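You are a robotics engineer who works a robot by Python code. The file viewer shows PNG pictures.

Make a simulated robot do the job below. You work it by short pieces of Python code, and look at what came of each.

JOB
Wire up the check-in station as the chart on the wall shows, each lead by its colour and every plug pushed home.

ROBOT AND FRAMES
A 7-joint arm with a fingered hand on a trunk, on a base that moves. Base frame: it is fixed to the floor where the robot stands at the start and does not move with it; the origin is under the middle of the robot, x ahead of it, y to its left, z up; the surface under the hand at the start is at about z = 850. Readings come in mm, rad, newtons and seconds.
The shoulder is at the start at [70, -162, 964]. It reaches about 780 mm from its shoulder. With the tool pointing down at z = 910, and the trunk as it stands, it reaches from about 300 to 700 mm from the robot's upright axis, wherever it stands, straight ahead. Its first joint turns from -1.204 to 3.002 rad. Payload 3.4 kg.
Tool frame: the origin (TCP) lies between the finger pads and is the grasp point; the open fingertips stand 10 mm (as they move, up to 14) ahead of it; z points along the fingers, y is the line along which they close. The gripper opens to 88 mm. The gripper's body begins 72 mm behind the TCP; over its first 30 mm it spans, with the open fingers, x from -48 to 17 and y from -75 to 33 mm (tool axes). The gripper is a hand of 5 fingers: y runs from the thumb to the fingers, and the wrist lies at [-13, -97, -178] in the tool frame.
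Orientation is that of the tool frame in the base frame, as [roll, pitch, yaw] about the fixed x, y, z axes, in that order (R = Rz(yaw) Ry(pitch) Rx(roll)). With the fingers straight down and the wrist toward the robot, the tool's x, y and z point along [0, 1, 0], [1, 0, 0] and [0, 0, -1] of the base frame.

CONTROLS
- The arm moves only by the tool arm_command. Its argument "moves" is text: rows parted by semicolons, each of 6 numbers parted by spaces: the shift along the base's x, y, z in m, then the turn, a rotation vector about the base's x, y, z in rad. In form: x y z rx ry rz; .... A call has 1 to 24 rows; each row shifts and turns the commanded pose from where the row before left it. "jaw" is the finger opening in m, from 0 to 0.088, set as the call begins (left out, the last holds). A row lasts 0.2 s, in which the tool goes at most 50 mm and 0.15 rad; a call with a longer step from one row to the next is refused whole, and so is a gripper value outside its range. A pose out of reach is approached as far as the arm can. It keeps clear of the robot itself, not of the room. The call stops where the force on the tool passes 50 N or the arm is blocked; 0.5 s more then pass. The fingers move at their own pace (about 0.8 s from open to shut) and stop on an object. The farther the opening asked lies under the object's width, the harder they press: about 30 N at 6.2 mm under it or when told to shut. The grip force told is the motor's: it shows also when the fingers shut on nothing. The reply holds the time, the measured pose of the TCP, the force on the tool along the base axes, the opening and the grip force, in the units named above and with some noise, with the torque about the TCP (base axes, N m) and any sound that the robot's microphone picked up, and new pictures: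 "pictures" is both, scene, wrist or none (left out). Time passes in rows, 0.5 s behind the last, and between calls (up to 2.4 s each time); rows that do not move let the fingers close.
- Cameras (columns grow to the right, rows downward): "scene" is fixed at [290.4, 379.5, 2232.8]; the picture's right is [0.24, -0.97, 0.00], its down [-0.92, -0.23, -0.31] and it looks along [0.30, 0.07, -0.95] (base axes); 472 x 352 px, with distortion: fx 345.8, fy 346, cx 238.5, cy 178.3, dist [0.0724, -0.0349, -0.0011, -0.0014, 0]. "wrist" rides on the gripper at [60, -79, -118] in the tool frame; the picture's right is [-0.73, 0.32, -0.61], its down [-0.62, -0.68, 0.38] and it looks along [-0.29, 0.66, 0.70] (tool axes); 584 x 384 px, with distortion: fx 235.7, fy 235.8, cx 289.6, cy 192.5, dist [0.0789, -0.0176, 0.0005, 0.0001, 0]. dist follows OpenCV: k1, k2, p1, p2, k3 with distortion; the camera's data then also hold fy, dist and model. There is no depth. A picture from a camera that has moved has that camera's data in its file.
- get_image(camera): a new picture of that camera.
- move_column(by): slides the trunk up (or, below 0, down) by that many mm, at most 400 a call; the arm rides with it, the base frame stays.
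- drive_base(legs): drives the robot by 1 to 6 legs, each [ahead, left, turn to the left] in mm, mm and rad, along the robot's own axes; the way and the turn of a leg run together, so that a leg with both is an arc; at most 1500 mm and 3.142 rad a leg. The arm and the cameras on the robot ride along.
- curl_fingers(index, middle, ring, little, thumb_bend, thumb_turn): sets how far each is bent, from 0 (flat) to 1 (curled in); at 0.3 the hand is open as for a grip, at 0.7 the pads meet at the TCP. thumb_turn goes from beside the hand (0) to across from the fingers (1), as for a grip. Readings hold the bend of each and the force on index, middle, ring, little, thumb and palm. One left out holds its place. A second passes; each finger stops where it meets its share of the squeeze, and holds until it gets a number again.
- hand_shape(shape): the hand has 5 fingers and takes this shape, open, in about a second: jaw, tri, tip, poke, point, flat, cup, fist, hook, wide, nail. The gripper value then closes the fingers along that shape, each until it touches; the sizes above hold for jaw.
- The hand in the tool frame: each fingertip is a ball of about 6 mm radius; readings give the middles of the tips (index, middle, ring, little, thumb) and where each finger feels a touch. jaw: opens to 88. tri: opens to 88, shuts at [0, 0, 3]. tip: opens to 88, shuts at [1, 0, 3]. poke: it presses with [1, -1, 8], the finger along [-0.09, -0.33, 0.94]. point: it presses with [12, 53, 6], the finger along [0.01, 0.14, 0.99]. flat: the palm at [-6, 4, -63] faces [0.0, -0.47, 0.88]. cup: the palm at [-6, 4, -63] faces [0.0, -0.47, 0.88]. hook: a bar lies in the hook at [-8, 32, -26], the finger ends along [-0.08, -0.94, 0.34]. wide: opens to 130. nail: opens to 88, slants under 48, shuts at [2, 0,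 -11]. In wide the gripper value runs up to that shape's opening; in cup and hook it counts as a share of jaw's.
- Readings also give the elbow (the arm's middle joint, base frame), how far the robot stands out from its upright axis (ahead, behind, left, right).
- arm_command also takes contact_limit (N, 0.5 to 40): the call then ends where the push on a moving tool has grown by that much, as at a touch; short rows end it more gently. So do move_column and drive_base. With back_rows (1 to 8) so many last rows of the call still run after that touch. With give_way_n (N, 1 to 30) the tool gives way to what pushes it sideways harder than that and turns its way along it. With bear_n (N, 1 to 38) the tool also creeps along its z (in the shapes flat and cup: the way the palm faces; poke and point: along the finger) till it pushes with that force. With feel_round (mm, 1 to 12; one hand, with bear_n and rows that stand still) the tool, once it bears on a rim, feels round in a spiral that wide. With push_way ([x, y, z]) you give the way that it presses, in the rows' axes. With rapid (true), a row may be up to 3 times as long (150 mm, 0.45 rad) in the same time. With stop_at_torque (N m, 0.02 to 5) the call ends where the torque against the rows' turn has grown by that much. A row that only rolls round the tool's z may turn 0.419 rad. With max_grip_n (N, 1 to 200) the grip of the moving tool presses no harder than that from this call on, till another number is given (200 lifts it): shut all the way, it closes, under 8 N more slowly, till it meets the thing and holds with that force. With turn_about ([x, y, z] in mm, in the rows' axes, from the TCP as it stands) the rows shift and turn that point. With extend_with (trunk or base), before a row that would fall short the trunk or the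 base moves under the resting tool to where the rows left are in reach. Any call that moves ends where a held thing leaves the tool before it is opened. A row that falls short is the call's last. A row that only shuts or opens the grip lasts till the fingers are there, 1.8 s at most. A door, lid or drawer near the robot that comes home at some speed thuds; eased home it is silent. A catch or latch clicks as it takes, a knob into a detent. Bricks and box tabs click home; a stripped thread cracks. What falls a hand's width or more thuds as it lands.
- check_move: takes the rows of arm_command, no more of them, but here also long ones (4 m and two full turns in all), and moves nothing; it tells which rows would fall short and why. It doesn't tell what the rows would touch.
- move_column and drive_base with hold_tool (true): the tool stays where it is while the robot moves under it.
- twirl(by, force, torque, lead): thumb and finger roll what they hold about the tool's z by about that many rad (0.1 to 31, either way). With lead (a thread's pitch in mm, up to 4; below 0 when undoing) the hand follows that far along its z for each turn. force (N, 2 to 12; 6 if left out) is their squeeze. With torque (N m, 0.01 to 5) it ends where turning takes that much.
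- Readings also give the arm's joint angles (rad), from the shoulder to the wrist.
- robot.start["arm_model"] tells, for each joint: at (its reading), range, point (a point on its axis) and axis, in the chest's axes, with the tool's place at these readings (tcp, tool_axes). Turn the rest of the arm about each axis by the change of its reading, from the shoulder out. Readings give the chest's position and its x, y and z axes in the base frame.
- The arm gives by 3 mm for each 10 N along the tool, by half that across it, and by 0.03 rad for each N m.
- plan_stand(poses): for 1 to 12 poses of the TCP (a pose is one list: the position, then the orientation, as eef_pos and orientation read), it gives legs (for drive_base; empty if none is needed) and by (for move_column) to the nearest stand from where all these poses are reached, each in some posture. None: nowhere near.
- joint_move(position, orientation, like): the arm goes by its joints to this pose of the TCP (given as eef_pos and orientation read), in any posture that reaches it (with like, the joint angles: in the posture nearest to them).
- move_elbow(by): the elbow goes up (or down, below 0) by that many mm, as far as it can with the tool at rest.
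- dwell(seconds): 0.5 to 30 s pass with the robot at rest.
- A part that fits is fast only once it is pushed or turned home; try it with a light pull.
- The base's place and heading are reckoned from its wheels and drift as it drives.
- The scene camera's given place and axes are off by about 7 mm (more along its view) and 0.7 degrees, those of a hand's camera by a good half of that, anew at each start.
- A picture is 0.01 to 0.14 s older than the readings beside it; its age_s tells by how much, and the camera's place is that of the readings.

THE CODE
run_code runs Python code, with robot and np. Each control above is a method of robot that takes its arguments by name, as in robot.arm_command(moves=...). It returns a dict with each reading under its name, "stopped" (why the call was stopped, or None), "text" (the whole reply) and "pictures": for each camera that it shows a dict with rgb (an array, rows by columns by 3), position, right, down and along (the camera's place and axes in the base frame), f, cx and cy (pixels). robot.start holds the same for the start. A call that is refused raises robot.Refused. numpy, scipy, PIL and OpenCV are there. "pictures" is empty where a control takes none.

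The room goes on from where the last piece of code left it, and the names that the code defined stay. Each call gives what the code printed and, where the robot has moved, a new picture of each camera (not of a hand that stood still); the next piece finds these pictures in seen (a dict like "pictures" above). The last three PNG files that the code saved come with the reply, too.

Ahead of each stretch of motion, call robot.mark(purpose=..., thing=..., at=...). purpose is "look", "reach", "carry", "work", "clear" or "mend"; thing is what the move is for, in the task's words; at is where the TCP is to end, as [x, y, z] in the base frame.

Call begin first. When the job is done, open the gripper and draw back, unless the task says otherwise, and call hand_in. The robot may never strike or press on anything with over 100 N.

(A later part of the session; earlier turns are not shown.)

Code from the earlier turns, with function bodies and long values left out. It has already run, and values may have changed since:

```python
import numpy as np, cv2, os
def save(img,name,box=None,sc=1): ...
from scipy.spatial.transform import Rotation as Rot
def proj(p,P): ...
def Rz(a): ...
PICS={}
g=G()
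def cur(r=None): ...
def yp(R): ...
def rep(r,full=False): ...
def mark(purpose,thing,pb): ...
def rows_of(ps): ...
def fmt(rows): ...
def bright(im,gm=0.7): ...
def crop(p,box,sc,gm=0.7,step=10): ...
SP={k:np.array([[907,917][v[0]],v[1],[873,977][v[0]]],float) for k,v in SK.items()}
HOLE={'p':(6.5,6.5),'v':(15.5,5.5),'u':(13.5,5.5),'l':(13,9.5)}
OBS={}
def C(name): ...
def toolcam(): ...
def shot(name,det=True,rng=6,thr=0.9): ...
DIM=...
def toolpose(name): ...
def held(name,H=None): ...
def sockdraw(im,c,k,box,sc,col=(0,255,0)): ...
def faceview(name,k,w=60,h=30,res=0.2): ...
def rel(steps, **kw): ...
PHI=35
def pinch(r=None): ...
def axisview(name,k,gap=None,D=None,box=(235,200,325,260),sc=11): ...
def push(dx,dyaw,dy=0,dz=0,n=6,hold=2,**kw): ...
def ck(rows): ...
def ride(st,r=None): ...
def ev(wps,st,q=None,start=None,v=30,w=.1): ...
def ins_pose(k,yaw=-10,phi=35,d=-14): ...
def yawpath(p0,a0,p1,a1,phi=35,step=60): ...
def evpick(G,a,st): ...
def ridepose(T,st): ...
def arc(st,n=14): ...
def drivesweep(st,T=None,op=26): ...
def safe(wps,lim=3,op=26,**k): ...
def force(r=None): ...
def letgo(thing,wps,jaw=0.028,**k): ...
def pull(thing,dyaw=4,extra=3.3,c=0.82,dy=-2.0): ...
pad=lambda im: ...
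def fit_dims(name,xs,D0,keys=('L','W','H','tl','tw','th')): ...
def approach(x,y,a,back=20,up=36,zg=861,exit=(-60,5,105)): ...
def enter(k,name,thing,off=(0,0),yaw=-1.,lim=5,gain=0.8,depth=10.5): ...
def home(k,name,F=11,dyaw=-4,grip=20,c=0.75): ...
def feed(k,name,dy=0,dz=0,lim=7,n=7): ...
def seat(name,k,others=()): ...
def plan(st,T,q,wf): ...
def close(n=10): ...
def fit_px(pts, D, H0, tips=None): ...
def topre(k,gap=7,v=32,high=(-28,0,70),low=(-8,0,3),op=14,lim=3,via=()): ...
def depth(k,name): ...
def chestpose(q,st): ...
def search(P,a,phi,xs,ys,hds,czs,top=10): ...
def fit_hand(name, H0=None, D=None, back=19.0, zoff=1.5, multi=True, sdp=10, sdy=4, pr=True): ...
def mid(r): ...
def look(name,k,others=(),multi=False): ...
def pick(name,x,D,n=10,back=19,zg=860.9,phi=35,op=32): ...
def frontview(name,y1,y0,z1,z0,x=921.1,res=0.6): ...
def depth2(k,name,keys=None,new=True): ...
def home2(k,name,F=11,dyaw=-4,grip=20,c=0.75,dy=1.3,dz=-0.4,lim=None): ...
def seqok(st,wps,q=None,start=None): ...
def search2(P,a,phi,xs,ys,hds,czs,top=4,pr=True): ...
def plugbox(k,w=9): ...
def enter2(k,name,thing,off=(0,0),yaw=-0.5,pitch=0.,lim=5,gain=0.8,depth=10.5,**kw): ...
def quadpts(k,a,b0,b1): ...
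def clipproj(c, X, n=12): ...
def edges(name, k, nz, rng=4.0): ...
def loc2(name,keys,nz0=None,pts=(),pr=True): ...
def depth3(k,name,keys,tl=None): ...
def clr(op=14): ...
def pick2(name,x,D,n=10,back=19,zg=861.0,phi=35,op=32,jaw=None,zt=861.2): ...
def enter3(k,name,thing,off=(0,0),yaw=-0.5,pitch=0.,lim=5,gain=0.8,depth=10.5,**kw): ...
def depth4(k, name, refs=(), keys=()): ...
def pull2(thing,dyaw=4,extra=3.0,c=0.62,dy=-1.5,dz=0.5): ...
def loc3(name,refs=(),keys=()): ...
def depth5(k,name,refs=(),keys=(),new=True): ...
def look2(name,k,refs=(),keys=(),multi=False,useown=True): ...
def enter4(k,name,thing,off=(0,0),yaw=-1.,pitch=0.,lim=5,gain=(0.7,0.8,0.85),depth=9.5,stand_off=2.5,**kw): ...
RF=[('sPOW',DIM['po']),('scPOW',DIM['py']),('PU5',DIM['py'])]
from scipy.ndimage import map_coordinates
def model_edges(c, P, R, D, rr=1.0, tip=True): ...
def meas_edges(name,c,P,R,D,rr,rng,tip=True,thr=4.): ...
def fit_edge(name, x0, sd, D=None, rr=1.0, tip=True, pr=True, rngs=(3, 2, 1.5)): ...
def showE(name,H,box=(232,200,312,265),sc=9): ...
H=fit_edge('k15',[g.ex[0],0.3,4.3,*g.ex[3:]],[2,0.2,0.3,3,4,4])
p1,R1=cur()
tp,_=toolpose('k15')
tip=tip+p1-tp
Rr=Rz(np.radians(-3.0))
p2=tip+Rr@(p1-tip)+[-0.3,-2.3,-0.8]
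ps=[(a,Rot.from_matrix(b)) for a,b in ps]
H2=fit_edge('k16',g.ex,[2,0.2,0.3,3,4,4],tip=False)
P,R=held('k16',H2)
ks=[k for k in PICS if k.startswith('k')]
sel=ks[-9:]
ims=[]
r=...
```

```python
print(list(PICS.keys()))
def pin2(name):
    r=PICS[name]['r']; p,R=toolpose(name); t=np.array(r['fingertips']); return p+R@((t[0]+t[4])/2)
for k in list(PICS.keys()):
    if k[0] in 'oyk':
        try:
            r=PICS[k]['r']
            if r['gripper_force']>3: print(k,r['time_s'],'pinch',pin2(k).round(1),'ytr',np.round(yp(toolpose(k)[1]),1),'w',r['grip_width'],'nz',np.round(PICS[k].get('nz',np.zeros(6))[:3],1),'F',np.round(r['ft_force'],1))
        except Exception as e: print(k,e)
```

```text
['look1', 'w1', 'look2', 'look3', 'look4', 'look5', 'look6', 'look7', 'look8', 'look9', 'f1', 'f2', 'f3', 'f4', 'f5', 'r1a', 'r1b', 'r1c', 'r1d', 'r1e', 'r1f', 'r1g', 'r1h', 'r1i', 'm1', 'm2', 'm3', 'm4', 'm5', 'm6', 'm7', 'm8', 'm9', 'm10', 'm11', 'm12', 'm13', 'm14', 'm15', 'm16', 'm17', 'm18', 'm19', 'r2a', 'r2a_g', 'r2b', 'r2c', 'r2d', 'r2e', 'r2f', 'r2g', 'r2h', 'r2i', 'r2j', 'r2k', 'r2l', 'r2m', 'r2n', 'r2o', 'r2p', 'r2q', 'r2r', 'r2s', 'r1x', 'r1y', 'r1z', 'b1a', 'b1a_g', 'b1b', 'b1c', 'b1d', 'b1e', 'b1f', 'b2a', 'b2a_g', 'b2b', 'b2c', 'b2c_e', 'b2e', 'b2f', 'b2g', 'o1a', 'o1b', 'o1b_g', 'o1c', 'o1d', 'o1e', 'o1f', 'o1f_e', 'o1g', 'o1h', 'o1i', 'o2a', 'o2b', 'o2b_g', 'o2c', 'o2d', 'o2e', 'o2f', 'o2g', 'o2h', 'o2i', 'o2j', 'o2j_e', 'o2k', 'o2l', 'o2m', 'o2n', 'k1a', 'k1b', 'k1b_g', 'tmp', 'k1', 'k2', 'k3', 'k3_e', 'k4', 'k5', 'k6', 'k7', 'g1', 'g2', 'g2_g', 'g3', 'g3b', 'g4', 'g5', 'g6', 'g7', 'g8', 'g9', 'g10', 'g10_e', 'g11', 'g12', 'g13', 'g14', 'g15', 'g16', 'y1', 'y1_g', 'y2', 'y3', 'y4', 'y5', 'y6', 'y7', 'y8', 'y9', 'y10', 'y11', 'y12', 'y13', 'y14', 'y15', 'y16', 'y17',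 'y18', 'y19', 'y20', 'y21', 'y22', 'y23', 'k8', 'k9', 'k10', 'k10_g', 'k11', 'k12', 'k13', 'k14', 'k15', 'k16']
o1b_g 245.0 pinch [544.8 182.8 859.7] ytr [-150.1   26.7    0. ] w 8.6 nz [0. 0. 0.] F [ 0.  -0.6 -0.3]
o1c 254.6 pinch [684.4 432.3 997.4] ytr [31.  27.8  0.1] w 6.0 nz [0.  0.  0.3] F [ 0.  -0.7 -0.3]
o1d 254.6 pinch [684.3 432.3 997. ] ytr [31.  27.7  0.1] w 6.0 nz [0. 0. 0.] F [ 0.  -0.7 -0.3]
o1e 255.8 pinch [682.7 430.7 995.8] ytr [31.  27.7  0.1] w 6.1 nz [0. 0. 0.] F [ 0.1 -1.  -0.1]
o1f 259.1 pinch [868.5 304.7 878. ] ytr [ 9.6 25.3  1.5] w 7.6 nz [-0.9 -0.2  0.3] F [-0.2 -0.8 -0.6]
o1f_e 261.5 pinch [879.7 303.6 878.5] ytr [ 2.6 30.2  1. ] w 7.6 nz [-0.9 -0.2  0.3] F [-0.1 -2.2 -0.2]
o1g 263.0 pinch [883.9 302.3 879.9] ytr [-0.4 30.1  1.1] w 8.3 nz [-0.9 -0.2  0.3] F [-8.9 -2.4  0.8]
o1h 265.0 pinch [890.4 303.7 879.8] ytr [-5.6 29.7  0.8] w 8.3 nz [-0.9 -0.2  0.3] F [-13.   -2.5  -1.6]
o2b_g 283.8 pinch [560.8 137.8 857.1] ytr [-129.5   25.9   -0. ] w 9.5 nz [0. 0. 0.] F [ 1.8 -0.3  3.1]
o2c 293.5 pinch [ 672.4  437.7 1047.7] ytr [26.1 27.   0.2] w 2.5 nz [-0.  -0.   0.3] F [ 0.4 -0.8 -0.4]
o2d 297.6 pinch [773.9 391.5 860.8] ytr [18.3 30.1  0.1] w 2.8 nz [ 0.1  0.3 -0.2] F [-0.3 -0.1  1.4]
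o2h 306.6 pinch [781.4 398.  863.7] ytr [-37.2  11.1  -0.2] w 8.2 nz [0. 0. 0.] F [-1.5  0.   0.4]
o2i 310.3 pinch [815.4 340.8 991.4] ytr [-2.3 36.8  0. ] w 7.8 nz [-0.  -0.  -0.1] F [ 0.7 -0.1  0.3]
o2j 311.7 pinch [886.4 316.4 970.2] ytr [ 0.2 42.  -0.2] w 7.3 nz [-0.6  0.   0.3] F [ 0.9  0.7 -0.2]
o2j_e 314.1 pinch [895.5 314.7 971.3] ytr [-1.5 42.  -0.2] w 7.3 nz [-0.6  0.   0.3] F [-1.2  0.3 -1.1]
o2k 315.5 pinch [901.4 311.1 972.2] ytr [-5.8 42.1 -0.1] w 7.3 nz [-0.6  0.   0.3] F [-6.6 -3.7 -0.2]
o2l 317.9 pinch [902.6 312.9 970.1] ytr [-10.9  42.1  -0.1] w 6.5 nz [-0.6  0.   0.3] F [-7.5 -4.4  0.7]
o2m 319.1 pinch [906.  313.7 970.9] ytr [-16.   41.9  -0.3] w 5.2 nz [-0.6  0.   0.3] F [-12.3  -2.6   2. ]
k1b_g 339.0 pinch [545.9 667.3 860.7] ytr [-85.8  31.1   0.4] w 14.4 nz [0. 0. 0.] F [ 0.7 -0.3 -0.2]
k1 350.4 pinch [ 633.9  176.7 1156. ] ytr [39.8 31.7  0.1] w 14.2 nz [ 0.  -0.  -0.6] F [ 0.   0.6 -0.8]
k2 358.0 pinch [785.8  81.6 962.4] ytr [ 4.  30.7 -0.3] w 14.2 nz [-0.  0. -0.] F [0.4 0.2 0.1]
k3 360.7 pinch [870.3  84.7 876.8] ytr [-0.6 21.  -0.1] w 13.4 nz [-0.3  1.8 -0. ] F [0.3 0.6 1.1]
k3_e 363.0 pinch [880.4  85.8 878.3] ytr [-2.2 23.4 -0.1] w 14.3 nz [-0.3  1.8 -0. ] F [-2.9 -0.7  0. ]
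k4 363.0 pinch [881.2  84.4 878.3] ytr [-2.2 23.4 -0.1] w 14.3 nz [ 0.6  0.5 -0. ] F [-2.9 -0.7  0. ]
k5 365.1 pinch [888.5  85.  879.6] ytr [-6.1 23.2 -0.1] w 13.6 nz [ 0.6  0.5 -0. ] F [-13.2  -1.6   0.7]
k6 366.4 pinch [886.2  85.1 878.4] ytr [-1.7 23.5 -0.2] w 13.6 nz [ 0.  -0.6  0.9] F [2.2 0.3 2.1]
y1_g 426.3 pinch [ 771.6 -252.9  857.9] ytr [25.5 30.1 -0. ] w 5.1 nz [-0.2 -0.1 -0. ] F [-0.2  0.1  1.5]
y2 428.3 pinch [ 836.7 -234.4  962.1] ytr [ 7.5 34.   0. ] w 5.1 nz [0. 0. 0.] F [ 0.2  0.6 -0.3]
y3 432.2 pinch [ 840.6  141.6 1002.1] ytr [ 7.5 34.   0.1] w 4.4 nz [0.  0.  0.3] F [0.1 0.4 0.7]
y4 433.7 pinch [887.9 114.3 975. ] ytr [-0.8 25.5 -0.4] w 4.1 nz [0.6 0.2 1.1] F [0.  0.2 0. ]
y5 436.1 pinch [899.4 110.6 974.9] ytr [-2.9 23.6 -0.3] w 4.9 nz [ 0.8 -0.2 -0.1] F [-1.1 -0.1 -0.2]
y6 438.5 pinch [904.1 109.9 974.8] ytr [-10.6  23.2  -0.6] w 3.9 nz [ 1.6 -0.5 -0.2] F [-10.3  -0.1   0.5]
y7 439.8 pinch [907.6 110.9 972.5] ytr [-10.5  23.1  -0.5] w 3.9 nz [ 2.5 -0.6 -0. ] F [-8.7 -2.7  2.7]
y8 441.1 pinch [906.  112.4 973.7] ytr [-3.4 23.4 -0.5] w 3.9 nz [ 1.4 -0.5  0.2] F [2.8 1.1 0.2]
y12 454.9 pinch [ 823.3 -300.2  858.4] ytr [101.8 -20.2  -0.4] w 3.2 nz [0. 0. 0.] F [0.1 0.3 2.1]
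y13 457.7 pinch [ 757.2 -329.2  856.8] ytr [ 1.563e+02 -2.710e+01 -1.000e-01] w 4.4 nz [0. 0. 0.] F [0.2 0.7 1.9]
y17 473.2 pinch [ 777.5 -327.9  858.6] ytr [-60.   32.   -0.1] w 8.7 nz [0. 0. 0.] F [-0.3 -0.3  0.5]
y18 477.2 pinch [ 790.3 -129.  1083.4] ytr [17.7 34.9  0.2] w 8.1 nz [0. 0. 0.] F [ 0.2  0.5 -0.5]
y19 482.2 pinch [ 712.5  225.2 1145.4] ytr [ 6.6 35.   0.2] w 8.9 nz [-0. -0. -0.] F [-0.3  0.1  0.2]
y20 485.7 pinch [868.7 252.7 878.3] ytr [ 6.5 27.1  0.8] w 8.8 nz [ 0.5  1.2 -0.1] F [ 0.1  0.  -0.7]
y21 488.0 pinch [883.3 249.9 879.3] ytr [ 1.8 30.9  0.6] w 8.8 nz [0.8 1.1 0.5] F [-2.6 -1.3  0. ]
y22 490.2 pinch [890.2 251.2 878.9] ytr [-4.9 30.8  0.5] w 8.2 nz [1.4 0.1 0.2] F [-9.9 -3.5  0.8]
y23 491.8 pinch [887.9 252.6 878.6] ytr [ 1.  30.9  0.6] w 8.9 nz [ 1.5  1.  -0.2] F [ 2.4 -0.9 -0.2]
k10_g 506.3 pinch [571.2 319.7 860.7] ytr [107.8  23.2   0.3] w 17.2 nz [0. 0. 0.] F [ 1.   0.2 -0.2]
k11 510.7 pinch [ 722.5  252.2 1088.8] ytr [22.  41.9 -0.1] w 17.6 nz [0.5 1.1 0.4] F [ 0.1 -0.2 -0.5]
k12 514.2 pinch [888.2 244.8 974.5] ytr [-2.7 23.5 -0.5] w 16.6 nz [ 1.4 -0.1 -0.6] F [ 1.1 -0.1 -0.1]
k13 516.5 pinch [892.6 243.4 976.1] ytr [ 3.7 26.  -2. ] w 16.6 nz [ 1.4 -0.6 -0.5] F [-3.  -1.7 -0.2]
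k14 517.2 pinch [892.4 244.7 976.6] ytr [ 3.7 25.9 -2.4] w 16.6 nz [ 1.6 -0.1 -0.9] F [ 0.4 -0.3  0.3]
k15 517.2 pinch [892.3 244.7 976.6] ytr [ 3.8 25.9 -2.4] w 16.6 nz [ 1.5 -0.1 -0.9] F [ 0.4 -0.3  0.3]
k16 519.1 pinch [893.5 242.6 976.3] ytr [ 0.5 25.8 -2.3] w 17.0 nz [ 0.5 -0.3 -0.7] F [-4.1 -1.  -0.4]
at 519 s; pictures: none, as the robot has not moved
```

```python
def test_edge(name,x0,sd,k=None,tip=True,D=None):
    H=fit_edge(name,x0,sd,tip=tip,D=D); P,R=held(name,H); D=D or g.D
    print('      ',name,'front',(P-(SP[k] if k else [P[0],P[1],850.6+D['H']/2])).round(1),'tip',(P+R[:,0]*D['tl']-(SP[k] if k else [P[0],P[1],850.6+D['H']/2])).round(1),'rpy',Rot.from_matrix(R).as_euler('xyz',degrees=True).round(1)); return H
ims=[]
for nm,k,x0,tip in [('k1b_g',None,[-18,0,4.5,0,-4,0],True),('k3_e','cVID',[-18,0,3.5,0,-10,2],False),('k6','cVID',[-18,0,3.5,0,-11,2],False),('k10_g',None,[-18,0,4.5,0,-12,0],True),('k15','sVID',[-18,0,4,0,-10,-2],True),('k16','sVID',[-18,0,4,0,-10,1],True)]:
    H=test_edge(nm,x0,[3,1.5,2,3,5,5],k,tip); H=test_edge(nm,g.ex.copy(),[3,1.5,2,3,5,5],k,tip); im=showE(nm,H,box=(232,200,312,265),sc=6); cv2.putText(im,nm,(40,30),0,0.7,(255,255,0),2); ims.append(im)
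save(np.vstack([np.hstack(ims[:3]),np.hstack(ims[3:])]),'a.png')
```

```text
edge k1b_g 44 [-16.8  -1.8  -0.6  -0.9  -1.3   2.4] +- [0.3 0.7 1.2 2.5 1.7 0.8] med 0.16 px
       k1b_g front [0. 0. 5.] tip [ 1.  -8.7  4.6] rpy [ -0.3   2.6 -83.4]
   edge k1b_g 40 [-16.4  -2.7  -2.1  -0.8  -0.6   2.2] +- [0.3 0.6 0.9 2.4 1.7 0.8] med 0.10 px
       k1b_g front [0.  0.  6.3] tip [ 1.  -8.7  5.8] rpy [ -0.3   3.2 -83.6]
   edge k3_e 34 [-17.7  -2.1  -0.8  -2.  -13.9   6. ] +- [0.1 0.6 1.  3.8 1.7 0.9] med 0.13 px
       k3_e front [-7.3  3.3  4.1] tip [1.5 3.9 4.5] rpy [-0.9 -2.3  3.7]
   edge k3_e 34 [-17.7  -2.3  -1.2  -2.6 -14.3   6.2] +- [0.1 0.5 0.9 3.  1.6 0.9] med 0.12 px
       k3_e front [-7.3  3.6  4.6] tip [1.4 4.2 5.1] rpy [-1.5 -2.8  3.9]
   edge k6 34 [-18.2  -1.6  -1.   -1.5 -11.2   1.2] +- [0.1 0.5 0.9 3.4 1.9 0.9] med 0.19 px
       k6 front [-0.7  2.1  3.6] tip [8.1 2.  3.6] rpy [-1.4  0.2 -0.5]
   edge k6 34 [-18.1  -1.9  -1.5  -1.8 -10.7   1. ] +- [0.2 0.5 0.8 2.8 1.9 0.9] med 0.18 px
       k6 front [-0.8  2.2  3.9] tip [8.  2.1 3.8] rpy [-1.7  0.8 -0.7]
   edge k10_g 43 [-18.9  -3.   -0.8  -0.7 -11.6   0.5] +- [0.1 0.7 1.  2.9 1.2 0.7] med 0.22 px
       k10_g front [0.  0.  5.9] tip [-2.8  8.4  5.9] rpy [ -0.3   0.2 108.4]
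   edge k10_g 44 [-18.8  -3.4  -1.3  -0.5 -12.    0.3] +- [0.1 0.6 0.9 2.7 1.2 0.7] med 0.16 px
       k10_g front [0.  0.  6.5] tip [-2.7  8.4  6.6] rpy [-1.000e-01 -1.000e-01  1.081e+02]
   edge k15 53 [-18.5  -1.4   2.5  -4.4  -8.3  -3.4] +- [0.1 0.4 0.8 3.7 1.3 0.7] med 0.33 px
       k15 front [-10.4   3.4   2.3] tip [-1.6  3.5  2.2] rpy [-7.3  0.6  0.3]
   edge k15 53 [-18.5  -1.6   2.1  -6.1  -7.5  -3.8] +- [0.2 0.4 0.8 2.8 1.3 0.7] med 0.30 px
       k15 front [-10.4   3.6   2.5] tip [-1.6  3.5  2.2] rpy [-9.1  1.4 -0.1]
   edge k16 57 [-18.3  -1.6   2.1  -6.7  -4.8  -3.1] +- [0.2 0.4 0.6 5.  1.2 0.8] med 0.38 px
       k16 front [-9.5  0.1  1.2] tip [-0.8 -0.3  0.6] rpy [-9.5  4.3 -2.8]
   edge k16 55 [-18.3  -1.7   2.2  -8.8  -4.5  -3.2] +- [0.2 0.3 0.6 3.1 1.1 0.8] med 0.32 px
       k16 front [-9.5  0.   1. ] tip [-0.8 -0.4  0.3] rpy [-11.5   4.5  -2.9]
at 519 s; pictures: a.png
```

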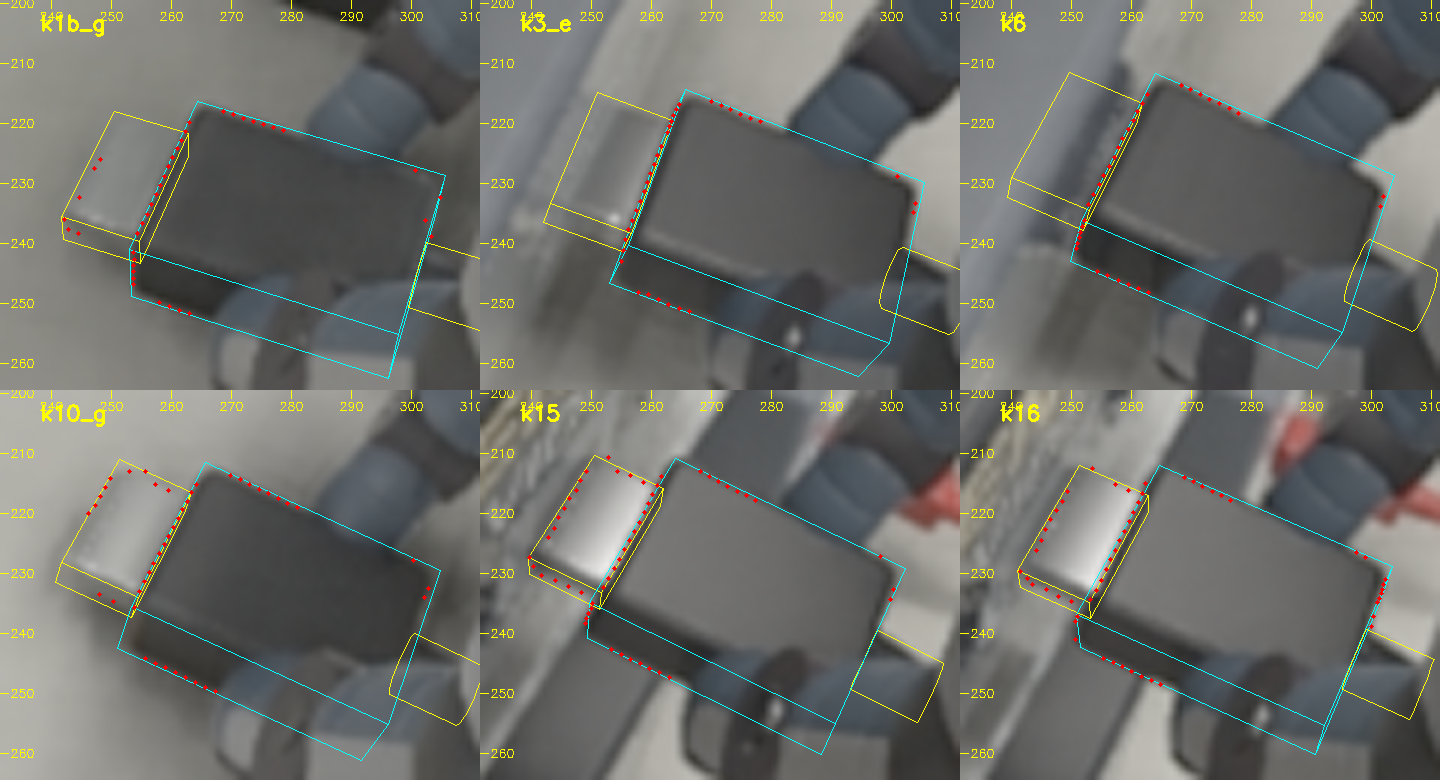

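```python
import matplotlib
def prof(name,H,xs=(-3.5,-4.5,-5.5,-6.5)):
    tc=toolcam(); P,R=H; I=PICS[name]['rgb'].astype(np.float32).mean(2)
    v=R.T@(tc['position']-P); v[0]=0; dist=np.linalg.norm(v); v/=dist; nn=np.array([0,v[2],-v[1]])
    s=np.arange(-16,16.01,0.1); out=[]
    for x in xs:
        uv=proj(tc,(np.array([x,0,0])+s[:,None]*nn)@R.T+P); out.append(map_coordinates(I,[uv[:,1],uv[:,0]],order=3))
    return s,np.mean(out,0),np.degrees(np.arctan2(v[1],v[2])),dist
W_=900; im=np.full((6*150,W_,3),255,np.uint8); HH={}
for i,(nm,x0,tip) in enumerate([('k1b_g',[-17,0.3,4.3,0,-4,2],True),('k6',[-18,0.3,3,0,-11,2],False),('k10_g',[-18.8,0.3,4.3,0,-12,0],True),('k12',[-18.5,0.3,4.3,0,-10,-6],True),('k15',[-18.5,0.3,4.3,0,-10,-2],True),('k16',[-18.3,0.3,4.3,0,-10,0],True)]):
    H=HH[nm]=fit_edge(nm,x0,[3,.3,.3,.05,5,5],tip=tip); s,v,ang,dist=prof(nm,H)
    gr=np.gradient(v,s); pk=[j for j in range(1,len(s)-1) if abs(gr[j])>3 and abs(gr[j])>=abs(gr[j-1]) and abs(gr[j])>abs(gr[j+1])]
    print('      view %.1f dist %.0f'%(ang,dist),[(round(s[j],1),round(gr[j])) for j in pk])
    cv2.polylines(im,[np.c_[(s+16)/32*W_,i*150+148-v*0.8].astype(np.int32)],False,(0,0,0),1); cv2.putText(im,nm,(5,i*150+20),0,0.6,(255,0,0),1)
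for t in range(-15,16,5): cv2.line(im,(int((t+16)/32*W_),0),(int((t+16)/32*W_),900),(200,200,255),1)
save(im,'a.png')
```

```text
Traceback (most recent call last):
  File "code303", line 1, in <module>
    import matplotlib
ModuleNotFoundError: No module named 'matplotlib'
at 519 s; pictures: none, as the robot has not moved
```

```python
def prof(name,H,xs=(-3.5,-4.5,-5.5,-6.5)):
    tc=toolcam(); P,R=H; I=PICS[name]['rgb'].astype(np.float32).mean(2)
    v=R.T@(tc['position']-P); v[0]=0; dist=np.linalg.norm(v); v/=dist; nn=np.array([0,v[2],-v[1]])
    s=np.arange(-16,16.01,0.1); out=[]
    for x in xs:
        uv=proj(tc,(np.array([x,0,0])+s[:,None]*nn)@R.T+P); out.append(map_coordinates(I,[uv[:,1],uv[:,0]],order=3))
    return s,np.mean(out,0),np.degrees(np.arctan2(v[1],v[2])),dist
W_=900; im=np.full((6*150,W_,3),255,np.uint8); HH={}
for i,(nm,x0,tip) in enumerate([('k1b_g',[-17,0.3,4.3,0,-4,2],True),('k6',[-18,0.3,3,0,-11,2],False),('k10_g',[-18.8,0.3,4.3,0,-12,0],True),('k12',[-18.5,0.3,4.3,0,-10,-6],True),('k15',[-18.5,0.3,4.3,0,-10,-2],True),('k16',[-18.3,0.3,4.3,0,-10,0],True)]):
    H=HH[nm]=fit_edge(nm,x0,[3,.3,.3,.05,5,5],tip=tip); s,v,ang,dist=prof(nm,H)
    gr=np.gradient(v,s); pk=[j for j in range(1,len(s)-1) if abs(gr[j])>3 and abs(gr[j])>=abs(gr[j-1]) and abs(gr[j])>abs(gr[j+1])]
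    print('      view %.1f dist %.0f'%(ang,dist),[(float(round(s[j],1)),int(round(gr[j]))) for j in pk])
    cv2.polylines(im,[np.c_[(s+16)/32*W_,i*150+148-v*0.8].astype(np.int32)],False,(0,0,0),1); cv2.putText(im,nm,(5,i*150+20),0,0.6,(255,0,0),1)
for t in range(-15,16,5): cv2.line(im,(int((t+16)/32*W_),0),(int((t+16)/32*W_),900),(200,200,255),1)
save(im,'a.png')
```

```text
edge k1b_g 37 [-17.7   0.7   3.6  -0.   -3.    1.4] +- [0.2 0.4 0.7 0.1 1.7 0.8] med 0.12 px
      view 30.5 dist 162 [(-10.6, -42), (4.9, 3), (6.0, -9), (6.7, -8), (10.4, -4), (11.8, 38), (14.3, 8)]
   edge k6 35 [-18.4   0.1   2.   -0.  -10.9   0.4] +- [0.1 0.4 0.7 0.1 1.9 0.8] med 0.20 px
      view 30.6 dist 160 [(-10.9, -59), (-9.7, 8), (4.2, 18), (5.7, -31), (11.2, 20)]
   edge k10_g 44 [-19.1  -1.2   2.4  -0.  -13.    0.7] +- [0.1 0.7 1.1 0.1 1.5 0.7] med 0.36 px
      view 30.7 dist 161 [(-15.8, -5), (-13.0, -5), (-11.0, -51), (-9.6, 4), (4.4, 7), (5.9, -10), (11.1, 22), (14.2, 12)]
   edge k12 49 [-19.   -0.3   4.2  -0.  -18.1  -3.2] +- [0.2 0.2 0.3 0.  1.4 0.7] med 0.16 px
      view 30.0 dist 161 [(-13.8, -17), (-11.6, -12), (-10.5, 15), (3.6, 6), (4.8, -30), (10.9, 55), (15.0, -6)]
   edge k15 55 [-18.6  -0.2   4.1  -0.  -10.2  -2.5] +- [0.1 0.3 0.3 0.1 1.2 0.7] med 0.36 px
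      view 30.1 dist 162 [(-10.8, 24), (5.0, -25), (5.8, -22), (11.1, 32)]
   edge k16 49 [-18.4  -0.    4.1  -0.   -7.4  -1.3] +- [0.1 0.3 0.3 0.1 1.3 0.8] med 0.36 px
      view 30.4 dist 162 [(-12.0, -3), (-10.7, 26), (5.1, -27), (7.4, 3), (11.2, 36)]
at 519 s; pictures: a.png
```

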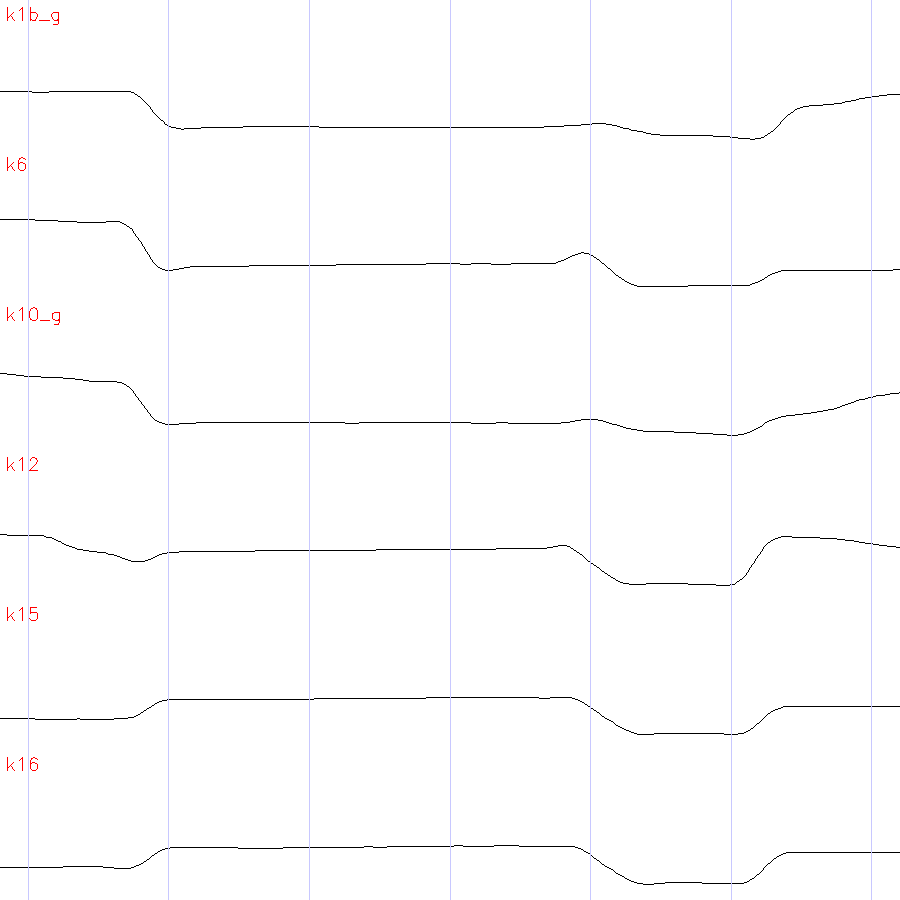

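```python
mark('work','black lead: plug into SCREEN VIDEO',cur()[0]+[8,0,-1.7])
r=rel([(-1.8,0,-0.2),(-1.6,-0.1,-0.9),(0.3,-0.1,-0.7)]+[(1.5,0,0)]*7,contact_limit=5)
shot('k17',det=False); loc3('k17',RF,())
def chk_edge(nm,k,tip=True,x0=None):
    H=fit_edge(nm,x0 if x0 is not None else [g.ex[0],0.2,3.3,0,*g.ex[4:]],[2,0.2,0.3,.05,4,4],tip=tip)
    P,R=held(nm,H); d=P+R[:,0]*g.D['tl']-SP[k]; print('tip-sock',d.round(1),'normal %.1f'%(0.862*d[1]-0.507*d[2]),Rot.from_matrix(R).as_euler('xyz',degrees=True).round(1),'pinch',pin2(nm).round(1))
    save(showE(nm,H),'a.png'); return H
H=chk_edge('k17','sVID')
```

```text
t 521.3 tcp [890.6 240.7 976.4] yaw/tilt/roll [0.4, 25.8, -2.5] F [-3.   1.3 -0.8] w 17.0 gf 14.4 q [ 0.81  1.47 -1.12  1.04  0.81 -1.12  2.21] stop: stopped in row 8: the force on the tool changed by as much as was asked; the commanded pose now lies on the row's line, as far along as the tool got
     touch: [[0.9, 9.7, 3.6], -, -, -, [1.6, -10.9, 2.8]]
     joints allow a turn about the tool's z of: [0.524, -1.222]
     stops so far: 1, the hardest at 54 N
     stopped in row 8: the force on the tool changed by as much as was asked; the commanded pose now lies on the row's line, as far along as the tool got
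    [13.0, 0.0, 0.0, 0.0, 13.6, 0.1] [1.2, 13.0, 3.4] [0.9, -15.3, 1.5]
   loc2 k17 0 [ 1.7  0.1 -0.8] [-0.06  0.01 -0.01] rms 0.45
   edge k17 53 [-18.8  -0.7   3.2  -0.  -18.3   0.3] +- [0.1 0.2 0.3 0.  1.2 0.7] med 0.21 px
tip-sock [-0.   1.2  2.9] normal -0.4 [-2.4 -9.1  1.2] pinch [893.4 242.4 973.1]
at 521 s; pictures: scene, wrist, a.png
```

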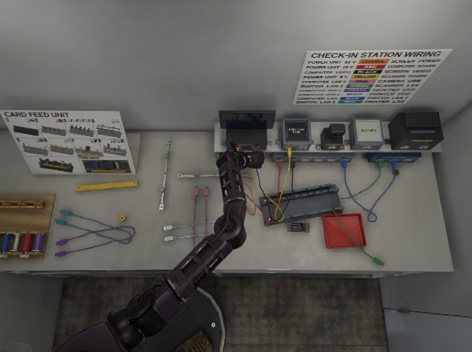

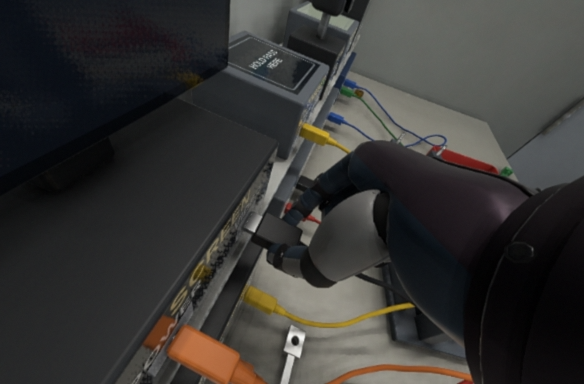

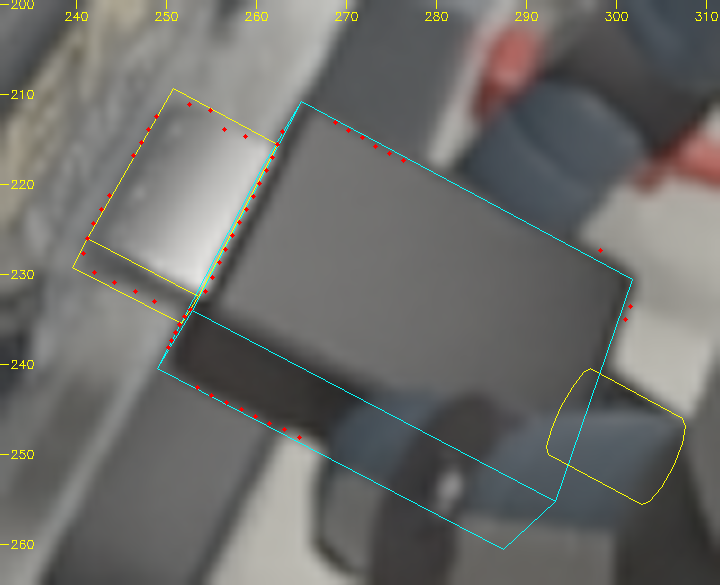

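```python
ims=[]
for nm in ['k12','k15','k17']:
    c=C(nm); box=(215,185,285,265); a=crop(c,box,6,0.9); b=a.copy(); sockdraw(b,c,'sVID',box,6); ims.append(np.vstack([a,b])); print(nm,c['position'].round(1))
save(np.hstack(ims),'a.png')
# pictures where sVID is seen large and frontally
cand=[]
for nm in PICS:
    try: c=C(nm)
    except Exception: continue
    v=c['position']-SP['sVID']; d=np.linalg.norm(v); uv=proj(c,SP['sVID'])[0]
    if np.isnan(uv).any() or not(20<uv[0]<560 and 20<uv[1]<364): continue
    cand.append((round(-v[0]/d/d*235,3),nm,v.round(0),uv.round(0)))
cand.sort(key=lambda a:-a[0]); 
for a in cand[:12]: print(a)
```

```text
k12 [ 898.1  327.1 1109.3]
k15 [ 887.   332.3 1108.5]
k17 [ 894.3  330.1 1105.7]
(np.float64(1.046), 'y20', array([-63.,  90.,  44.]), array([226.,  48.]))
(np.float64(0.965), 'y21', array([-52.,  89.,  45.]), array([232.,  70.]))
(np.float64(0.873), 'y23', array([-46.,  91.,  43.]), array([244.,  67.]))
(np.float64(0.681), 'y22', array([-33.,  92.,  44.]), array([247.,  76.]))
(np.float64(0.639), 'y3', array([-109.,  -22.,  167.]), array([ 59., 347.]))
(np.float64(0.603), 'y9', array([-184.,  -53.,  187.]), array([136.,  59.]))
(np.float64(0.583), 'o1a', array([-284.,  -84.,  163.]), array([221., 101.]))
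(np.float64(0.572), 'o1f', array([-63., 141.,  45.]), array([294.,  21.]))
(np.float64(0.559), 'o2a', array([-271.,  -38.,  198.]), array([241., 131.]))
(np.float64(0.533), 'k8', array([-428.,   38.,   62.]), array([539.,  52.]))
(np.float64(0.533), 'k10_g', array([-431.,   61.,   26.]), array([558.,  32.]))
(np.float64(0.503), 'o1f_e', array([-53., 141.,  45.]), array([281.,  31.]))
at 521 s; pictures: a.png
```

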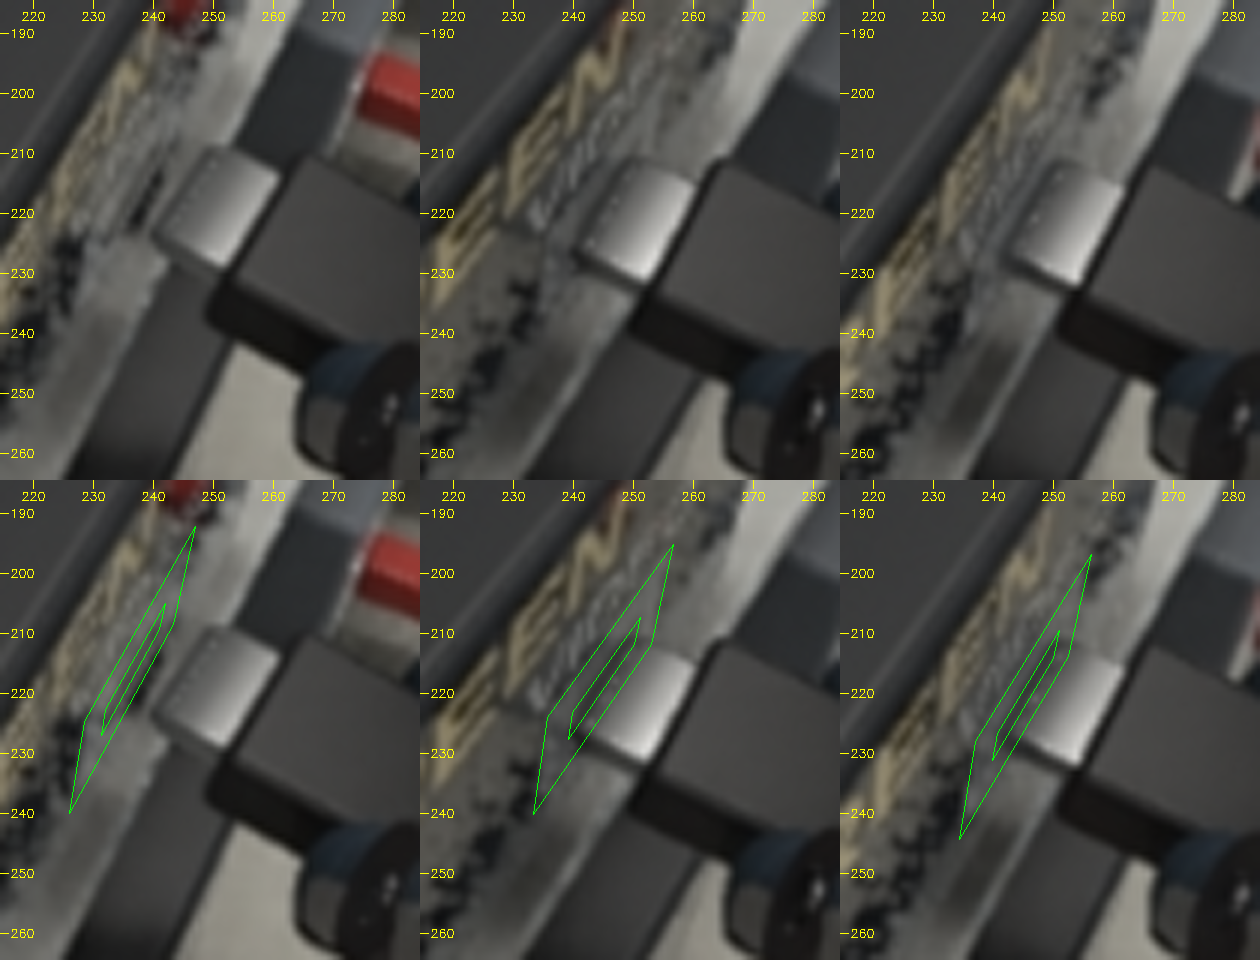

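```python
ims=[]
for nm in ['y20','y21','y23','y3']:
    c=C(nm); uv=proj(c,SP['sVID'])[0].astype(int); box=[max(0,uv[0]-35),max(0,min(uv[1]-40,304))]; box+=[box[0]+70,box[1]+80]; a=crop(c,box,5,0.8); b=a.copy(); sockdraw(b,c,'sVID',box,5); ims.append(np.vstack([a,b])); print(nm,OBS.get(nm,{}).keys(),PICS[nm].get('nz'))
save(np.hstack(ims),'a.png')
save(np.vstack([faceview(nm,'sVID',w=90,h=25,res=0.15) for nm in ['y20','y21','y23']]),'b.png')
print({k:SP[k].round(2) for k in SP})
```

```text
y20 dict_keys(['sVID', 'PU5']) [ 4.68517874e-01  1.15179750e+00 -6.92408439e-02 -2.48037240e-04
 -5.57573255e-04 -7.41409436e-04]
y21 dict_keys(['sVID']) [ 8.06003097e-01  1.11297035e+00  5.13132410e-01 -7.29775310e-04
  4.11940059e-04  2.04029298e-05]
y23 dict_keys([]) [ 1.45371522e+00  9.51267618e-01 -1.95792152e-01 -3.19107580e-04
  4.29261751e-04 -1.44967837e-04]
y3 dict_keys(['scPOW', 'scLAN', 'cam']) [ 3.72432013e-03  1.04752325e-02  2.68718141e-01  8.60427694e-04
  2.08530298e-04 -1.75265378e-05]
{'PU19': array([905.14, 355.09, 875.64]), 'PU12': array([905.14, 302.99, 875.64]), 'PU5': array([905.14, 251.22, 875.64]), 'cPOW': array([905.14, 138.59, 875.64]), 'cVID': array([905.14,  84.66, 875.64]), 'USB1': array([905.14,  30.74, 875.64]), 'USB2': array([905.14, -23.03, 875.64]), 'USB3': array([905.14, -76.99, 875.64]), 'cLAN': array([ 905.14, -130.95,  875.64]), 'LAN1': array([ 905.14, -274.44,  875.64]), 'LAN2': array([ 905.14, -330.25,  875.64]), 'LAN3': array([ 905.14, -385.94,  875.64]), 'sPOW': array([921.13, 313.7 , 971.39]), 'sVID': array([921.13, 242.14, 971.39]), 'scPOW': array([921.13, 110.55, 971.39]), 'scLAN': array([921.13,  56.64, 971.39]), 'cam': array([921.13, -56.09, 971.39]), 'sign': array([ 921.13, -190.73,  971.39]), 'prUSB': array([ 921.13, -334.41,  971.39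]), 'prLAN': array([ 921.13, -406.22,  971.39])}
at 521 s; pictures: a.png, b.png
```

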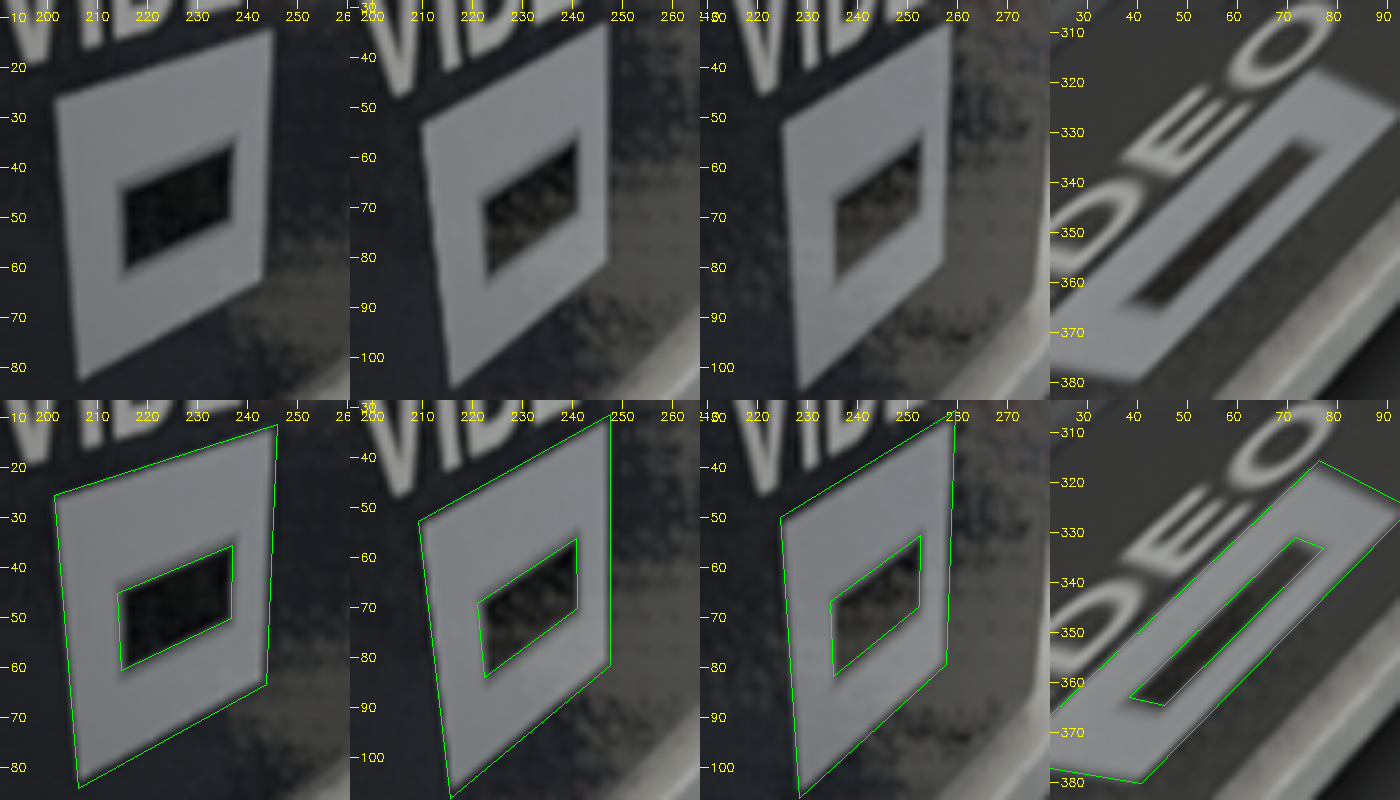

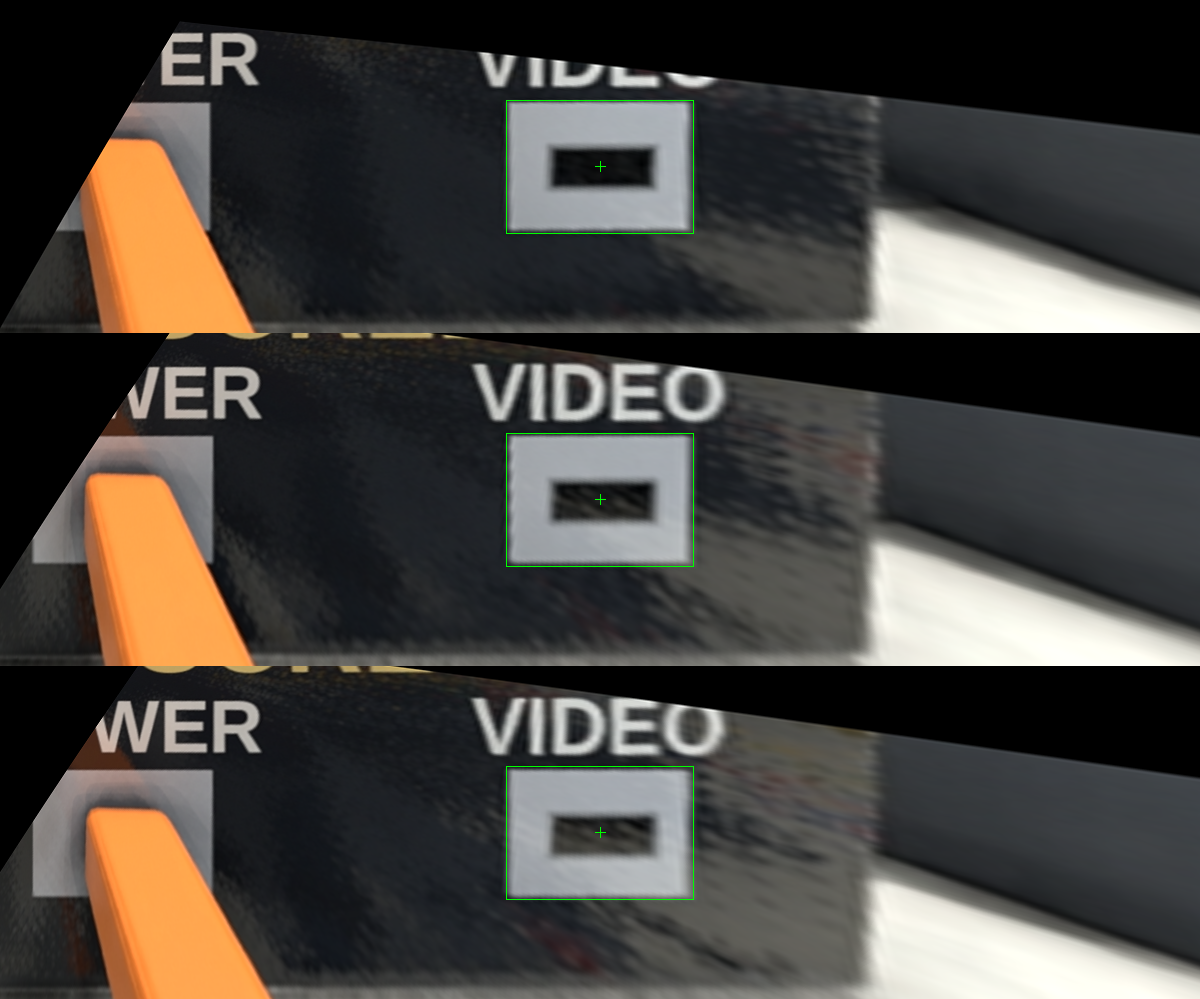

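```python
p1,R1=cur(); pc=pinch()[0]
Ry_=lambda a:Rot.from_rotvec([0,np.radians(a),0]).as_matrix()
def about(p,R,Rr,c,sh): return (c+Rr@(p-c)+sh,Rot.from_matrix(Rr@R))
Rr=Rot.from_rotvec(np.radians([1.5,6.0,-0.5])).as_matrix(); Rh=Rot.from_rotvec(np.radians([.75,3.0,-0.25])).as_matrix()
ps=[(p1,Rot.from_matrix(R1)),about(p1,R1,np.eye(3),pc,[-2.8,0,0]),about(p1,R1,np.eye(3),pc,[-5,0,0]),about(p1,R1,Rh,pc,[-5.3,0,0.2]),about(p1,R1,Rr,pc,[-5,0,0.4])]
print(yp(ps[-1][1].as_matrix()))
safe([(ps[-1][0],ps[-1][1].as_matrix()),(ps[-1][0]+[14,0,0],ps[-1][1].as_matrix())],op=18,blend=1,lim=2)
mark('mend','black lead: level the plug before SCREEN VIDEO',ps[-1][0])
r=rep(robot.arm_command(moves=fmt(rows_of(ps)+[np.zeros(6)]))); print(r['finger forces'],r['fingertips'][0],r['fingertips'][4])
shot('k18',det=False); loc3('k18',RF,()); H=chk_edge('k18','sVID')
```

```text
(np.float64(0.1), np.float64(19.8), np.float64(-1.0))
   clearance: all over 12
t 522.4 tcp [888.  241.6 976.4] yaw/tilt/roll [0.4, 19.9, -0.7] F [ 0.3 -0.1  0.2] w 17.2 gf 15.4 q [ 0.86  1.43 -1.09  0.95  0.87 -1.19  2.04] stop: None
     touch: [[1.4, 9.9, 2.9], -, -, -, [2.0, -11.0, 1.6]]
     joints allow a turn about the tool's z of: [0.349, -2.094]
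     stops so far: 1, the hardest at 54 N
[13.2, 0.0, 0.1, 0.0, 13.0, 0.1] [2.2, 13.2, 3.7] [2.4, -15.1, 2.0]
   loc2 k18 0 [ 1.3  0.4 -0.9] [-0.06  0.01  0.01] rms 0.43
   edge k18 48 [-18.2  -0.9   3.3   0.  -19.7  -1. ] +- [0.1 0.2 0.3 0.  1.2 0.7] med 0.11 px
tip-sock [-2.3  1.2  1.2] normal 0.4 [-0.9 -4.7 -0.4] pinch [891.6 242.9 973.7]
at 522 s; pictures: scene, wrist, a.png
```

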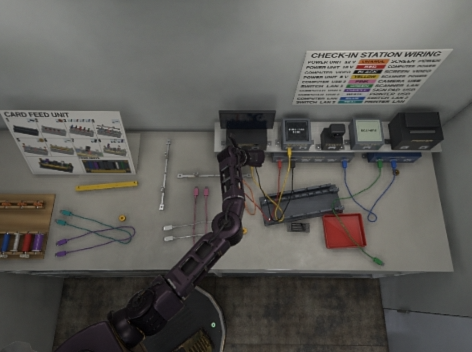

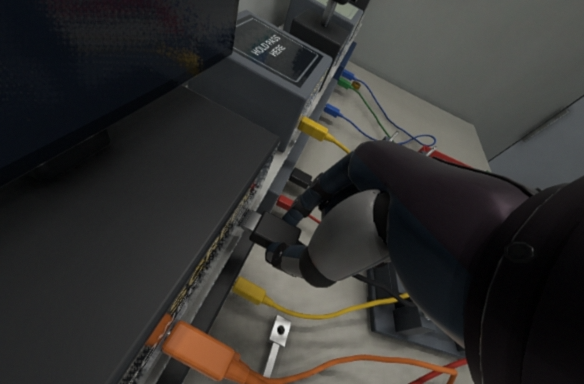

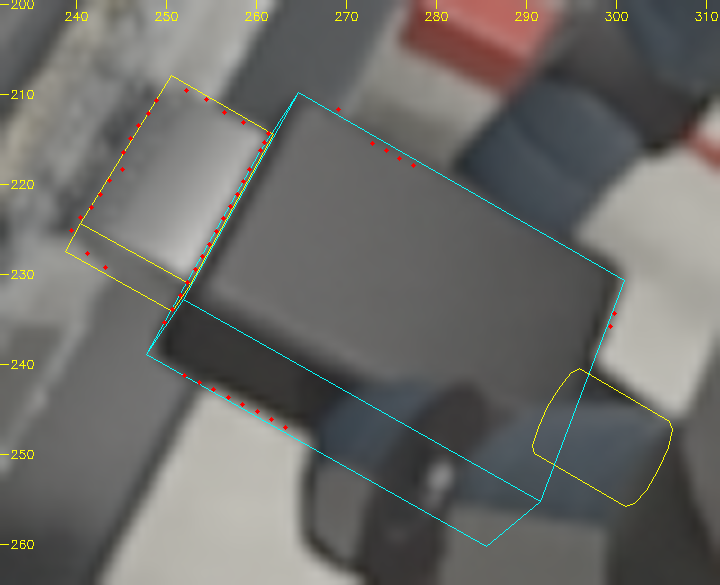

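```python
for k in ['k1b_g','k1','k2','k3','k3_e','k5','k6','k10_g','k11','k12','k14','k17','k18']:
    r=PICS[k]['r']; print(k,r['grip_width'],r['gripper_force'],r['finger forces'][0],r['fingertips'][0],r['fingertips'][4],r['touch'][0],r['touch'][4],r['bend'])
a=[cv2.resize(bright(PICS[k]['rgb'],0.6)[195:275,232:318],None,fx=8,fy=8,interpolation=cv2.INTER_CUBIC) for k in ['k3','k18','k1b_g','k10_g']]
save(np.vstack([np.hstack(a[:2]),np.hstack(a[2:])]),'a.png')
```

```text
k1b_g 14.4 18.2 16.3 [-0.1, 11.1, 3.4] [0.7, -16.0, 2.2] [0.1, 8.8, 2.8] [-0.2, -12.3, 2.9] [0.64, 0.97, 0.98, 1.0, 0.61, 1.0]
k1 14.2 17.8 15.9 [-0.1, 11.1, 3.4] [0.1, -15.1, 2.6] [0.2, 9.1, 2.9] [0.6, -12.3, 2.7] [0.64, 1.0, 1.0, 1.0, 0.61, 1.0]
k2 14.2 18.0 17.0 [-0.1, 11.1, 3.4] [0.4, -14.5, 1.9] [0.7, 9.8, 3.6] [0.7, -11.1, 2.1] [0.64, 1.0, 1.0, 1.0, 0.61, 1.0]
k3 13.4 18.3 17.6 [-0.1, 11.1, 3.4] [-1.0, -15.7, 2.6] [0.6, 9.6, 3.0] [-1.1, -11.5, 2.2] [0.64, 1.0, 1.0, 1.0, 0.61, 1.0]
k3_e 14.3 17.9 17.7 [-0.1, 11.1, 3.4] [-1.0, -15.7, 2.6] [-0.2, 10.3, 3.5] [-1.1, -10.9, 2.3] [0.64, 1.0, 1.0, 1.0, 0.6, 1.0]
k5 13.6 19.8 17.8 [-0.1, 11.1, 3.4] [-2.2, -14.6, 1.5] [0.2, 9.9, 2.9] [-2.1, -11.5, 2.2] [0.64, 1.0, 1.0, 1.0, 0.61, 1.0]
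k6 13.6 19.6 18.6 [-0.1, 11.1, 3.4] [2.6, -14.8, 1.8] [-0.4, 8.2, 2.3] [2.7, -12.3, 2.3] [0.64, 1.0, 1.0, 1.0, 0.61, 1.0]
k10_g 17.2 17.3 14.7 [-0.1, 13.5, 2.4] [-0.3, -14.2, 2.3] [0.3, 11.0, 2.9] [0.0, -10.2, 2.9] [0.63, 0.97, 0.98, 0.99, 0.61, 1.0]
k11 17.6 16.5 14.7 [4.6, 13.5, 2.8] [1.7, -14.1, 1.5] [3.9, 9.3, 3.6] [2.7, -11.5, 1.6] [0.64, 1.0, 1.0, 1.0, 0.62, 1.0]
k12 16.6 14.1 12.7 [2.0, 12.3, 3.4] [2.8, -15.6, 1.6] [1.8, 10.7, 3.1] [2.7, -11.9, 2.2] [0.64, 1.0, 1.0, 1.0, 0.62, 1.0]
k14 16.6 14.3 12.6 [1.9, 13.0, 2.7] [2.4, -15.2, 1.9] [2.0, 10.0, 2.8] [2.0, -11.0, 1.7] [0.64, 1.0, 1.0, 1.0, 0.62, 1.0]
k17 17.0 14.4 13.0 [1.2, 13.0, 3.4] [0.9, -15.3, 1.5] [0.9, 9.7, 3.6] [1.6, -10.9, 2.8] [0.64, 1.0, 1.0, 1.0, 0.61, 1.0]
k18 17.2 15.4 13.2 [2.2, 13.2, 3.7] [2.4, -15.1, 2.0] [1.4, 9.9, 2.9] [2.0, -11.0, 1.6] [0.64, 1.0, 1.0, 1.0, 0.61, 1.0]
at 522 s; pictures: a.png
```

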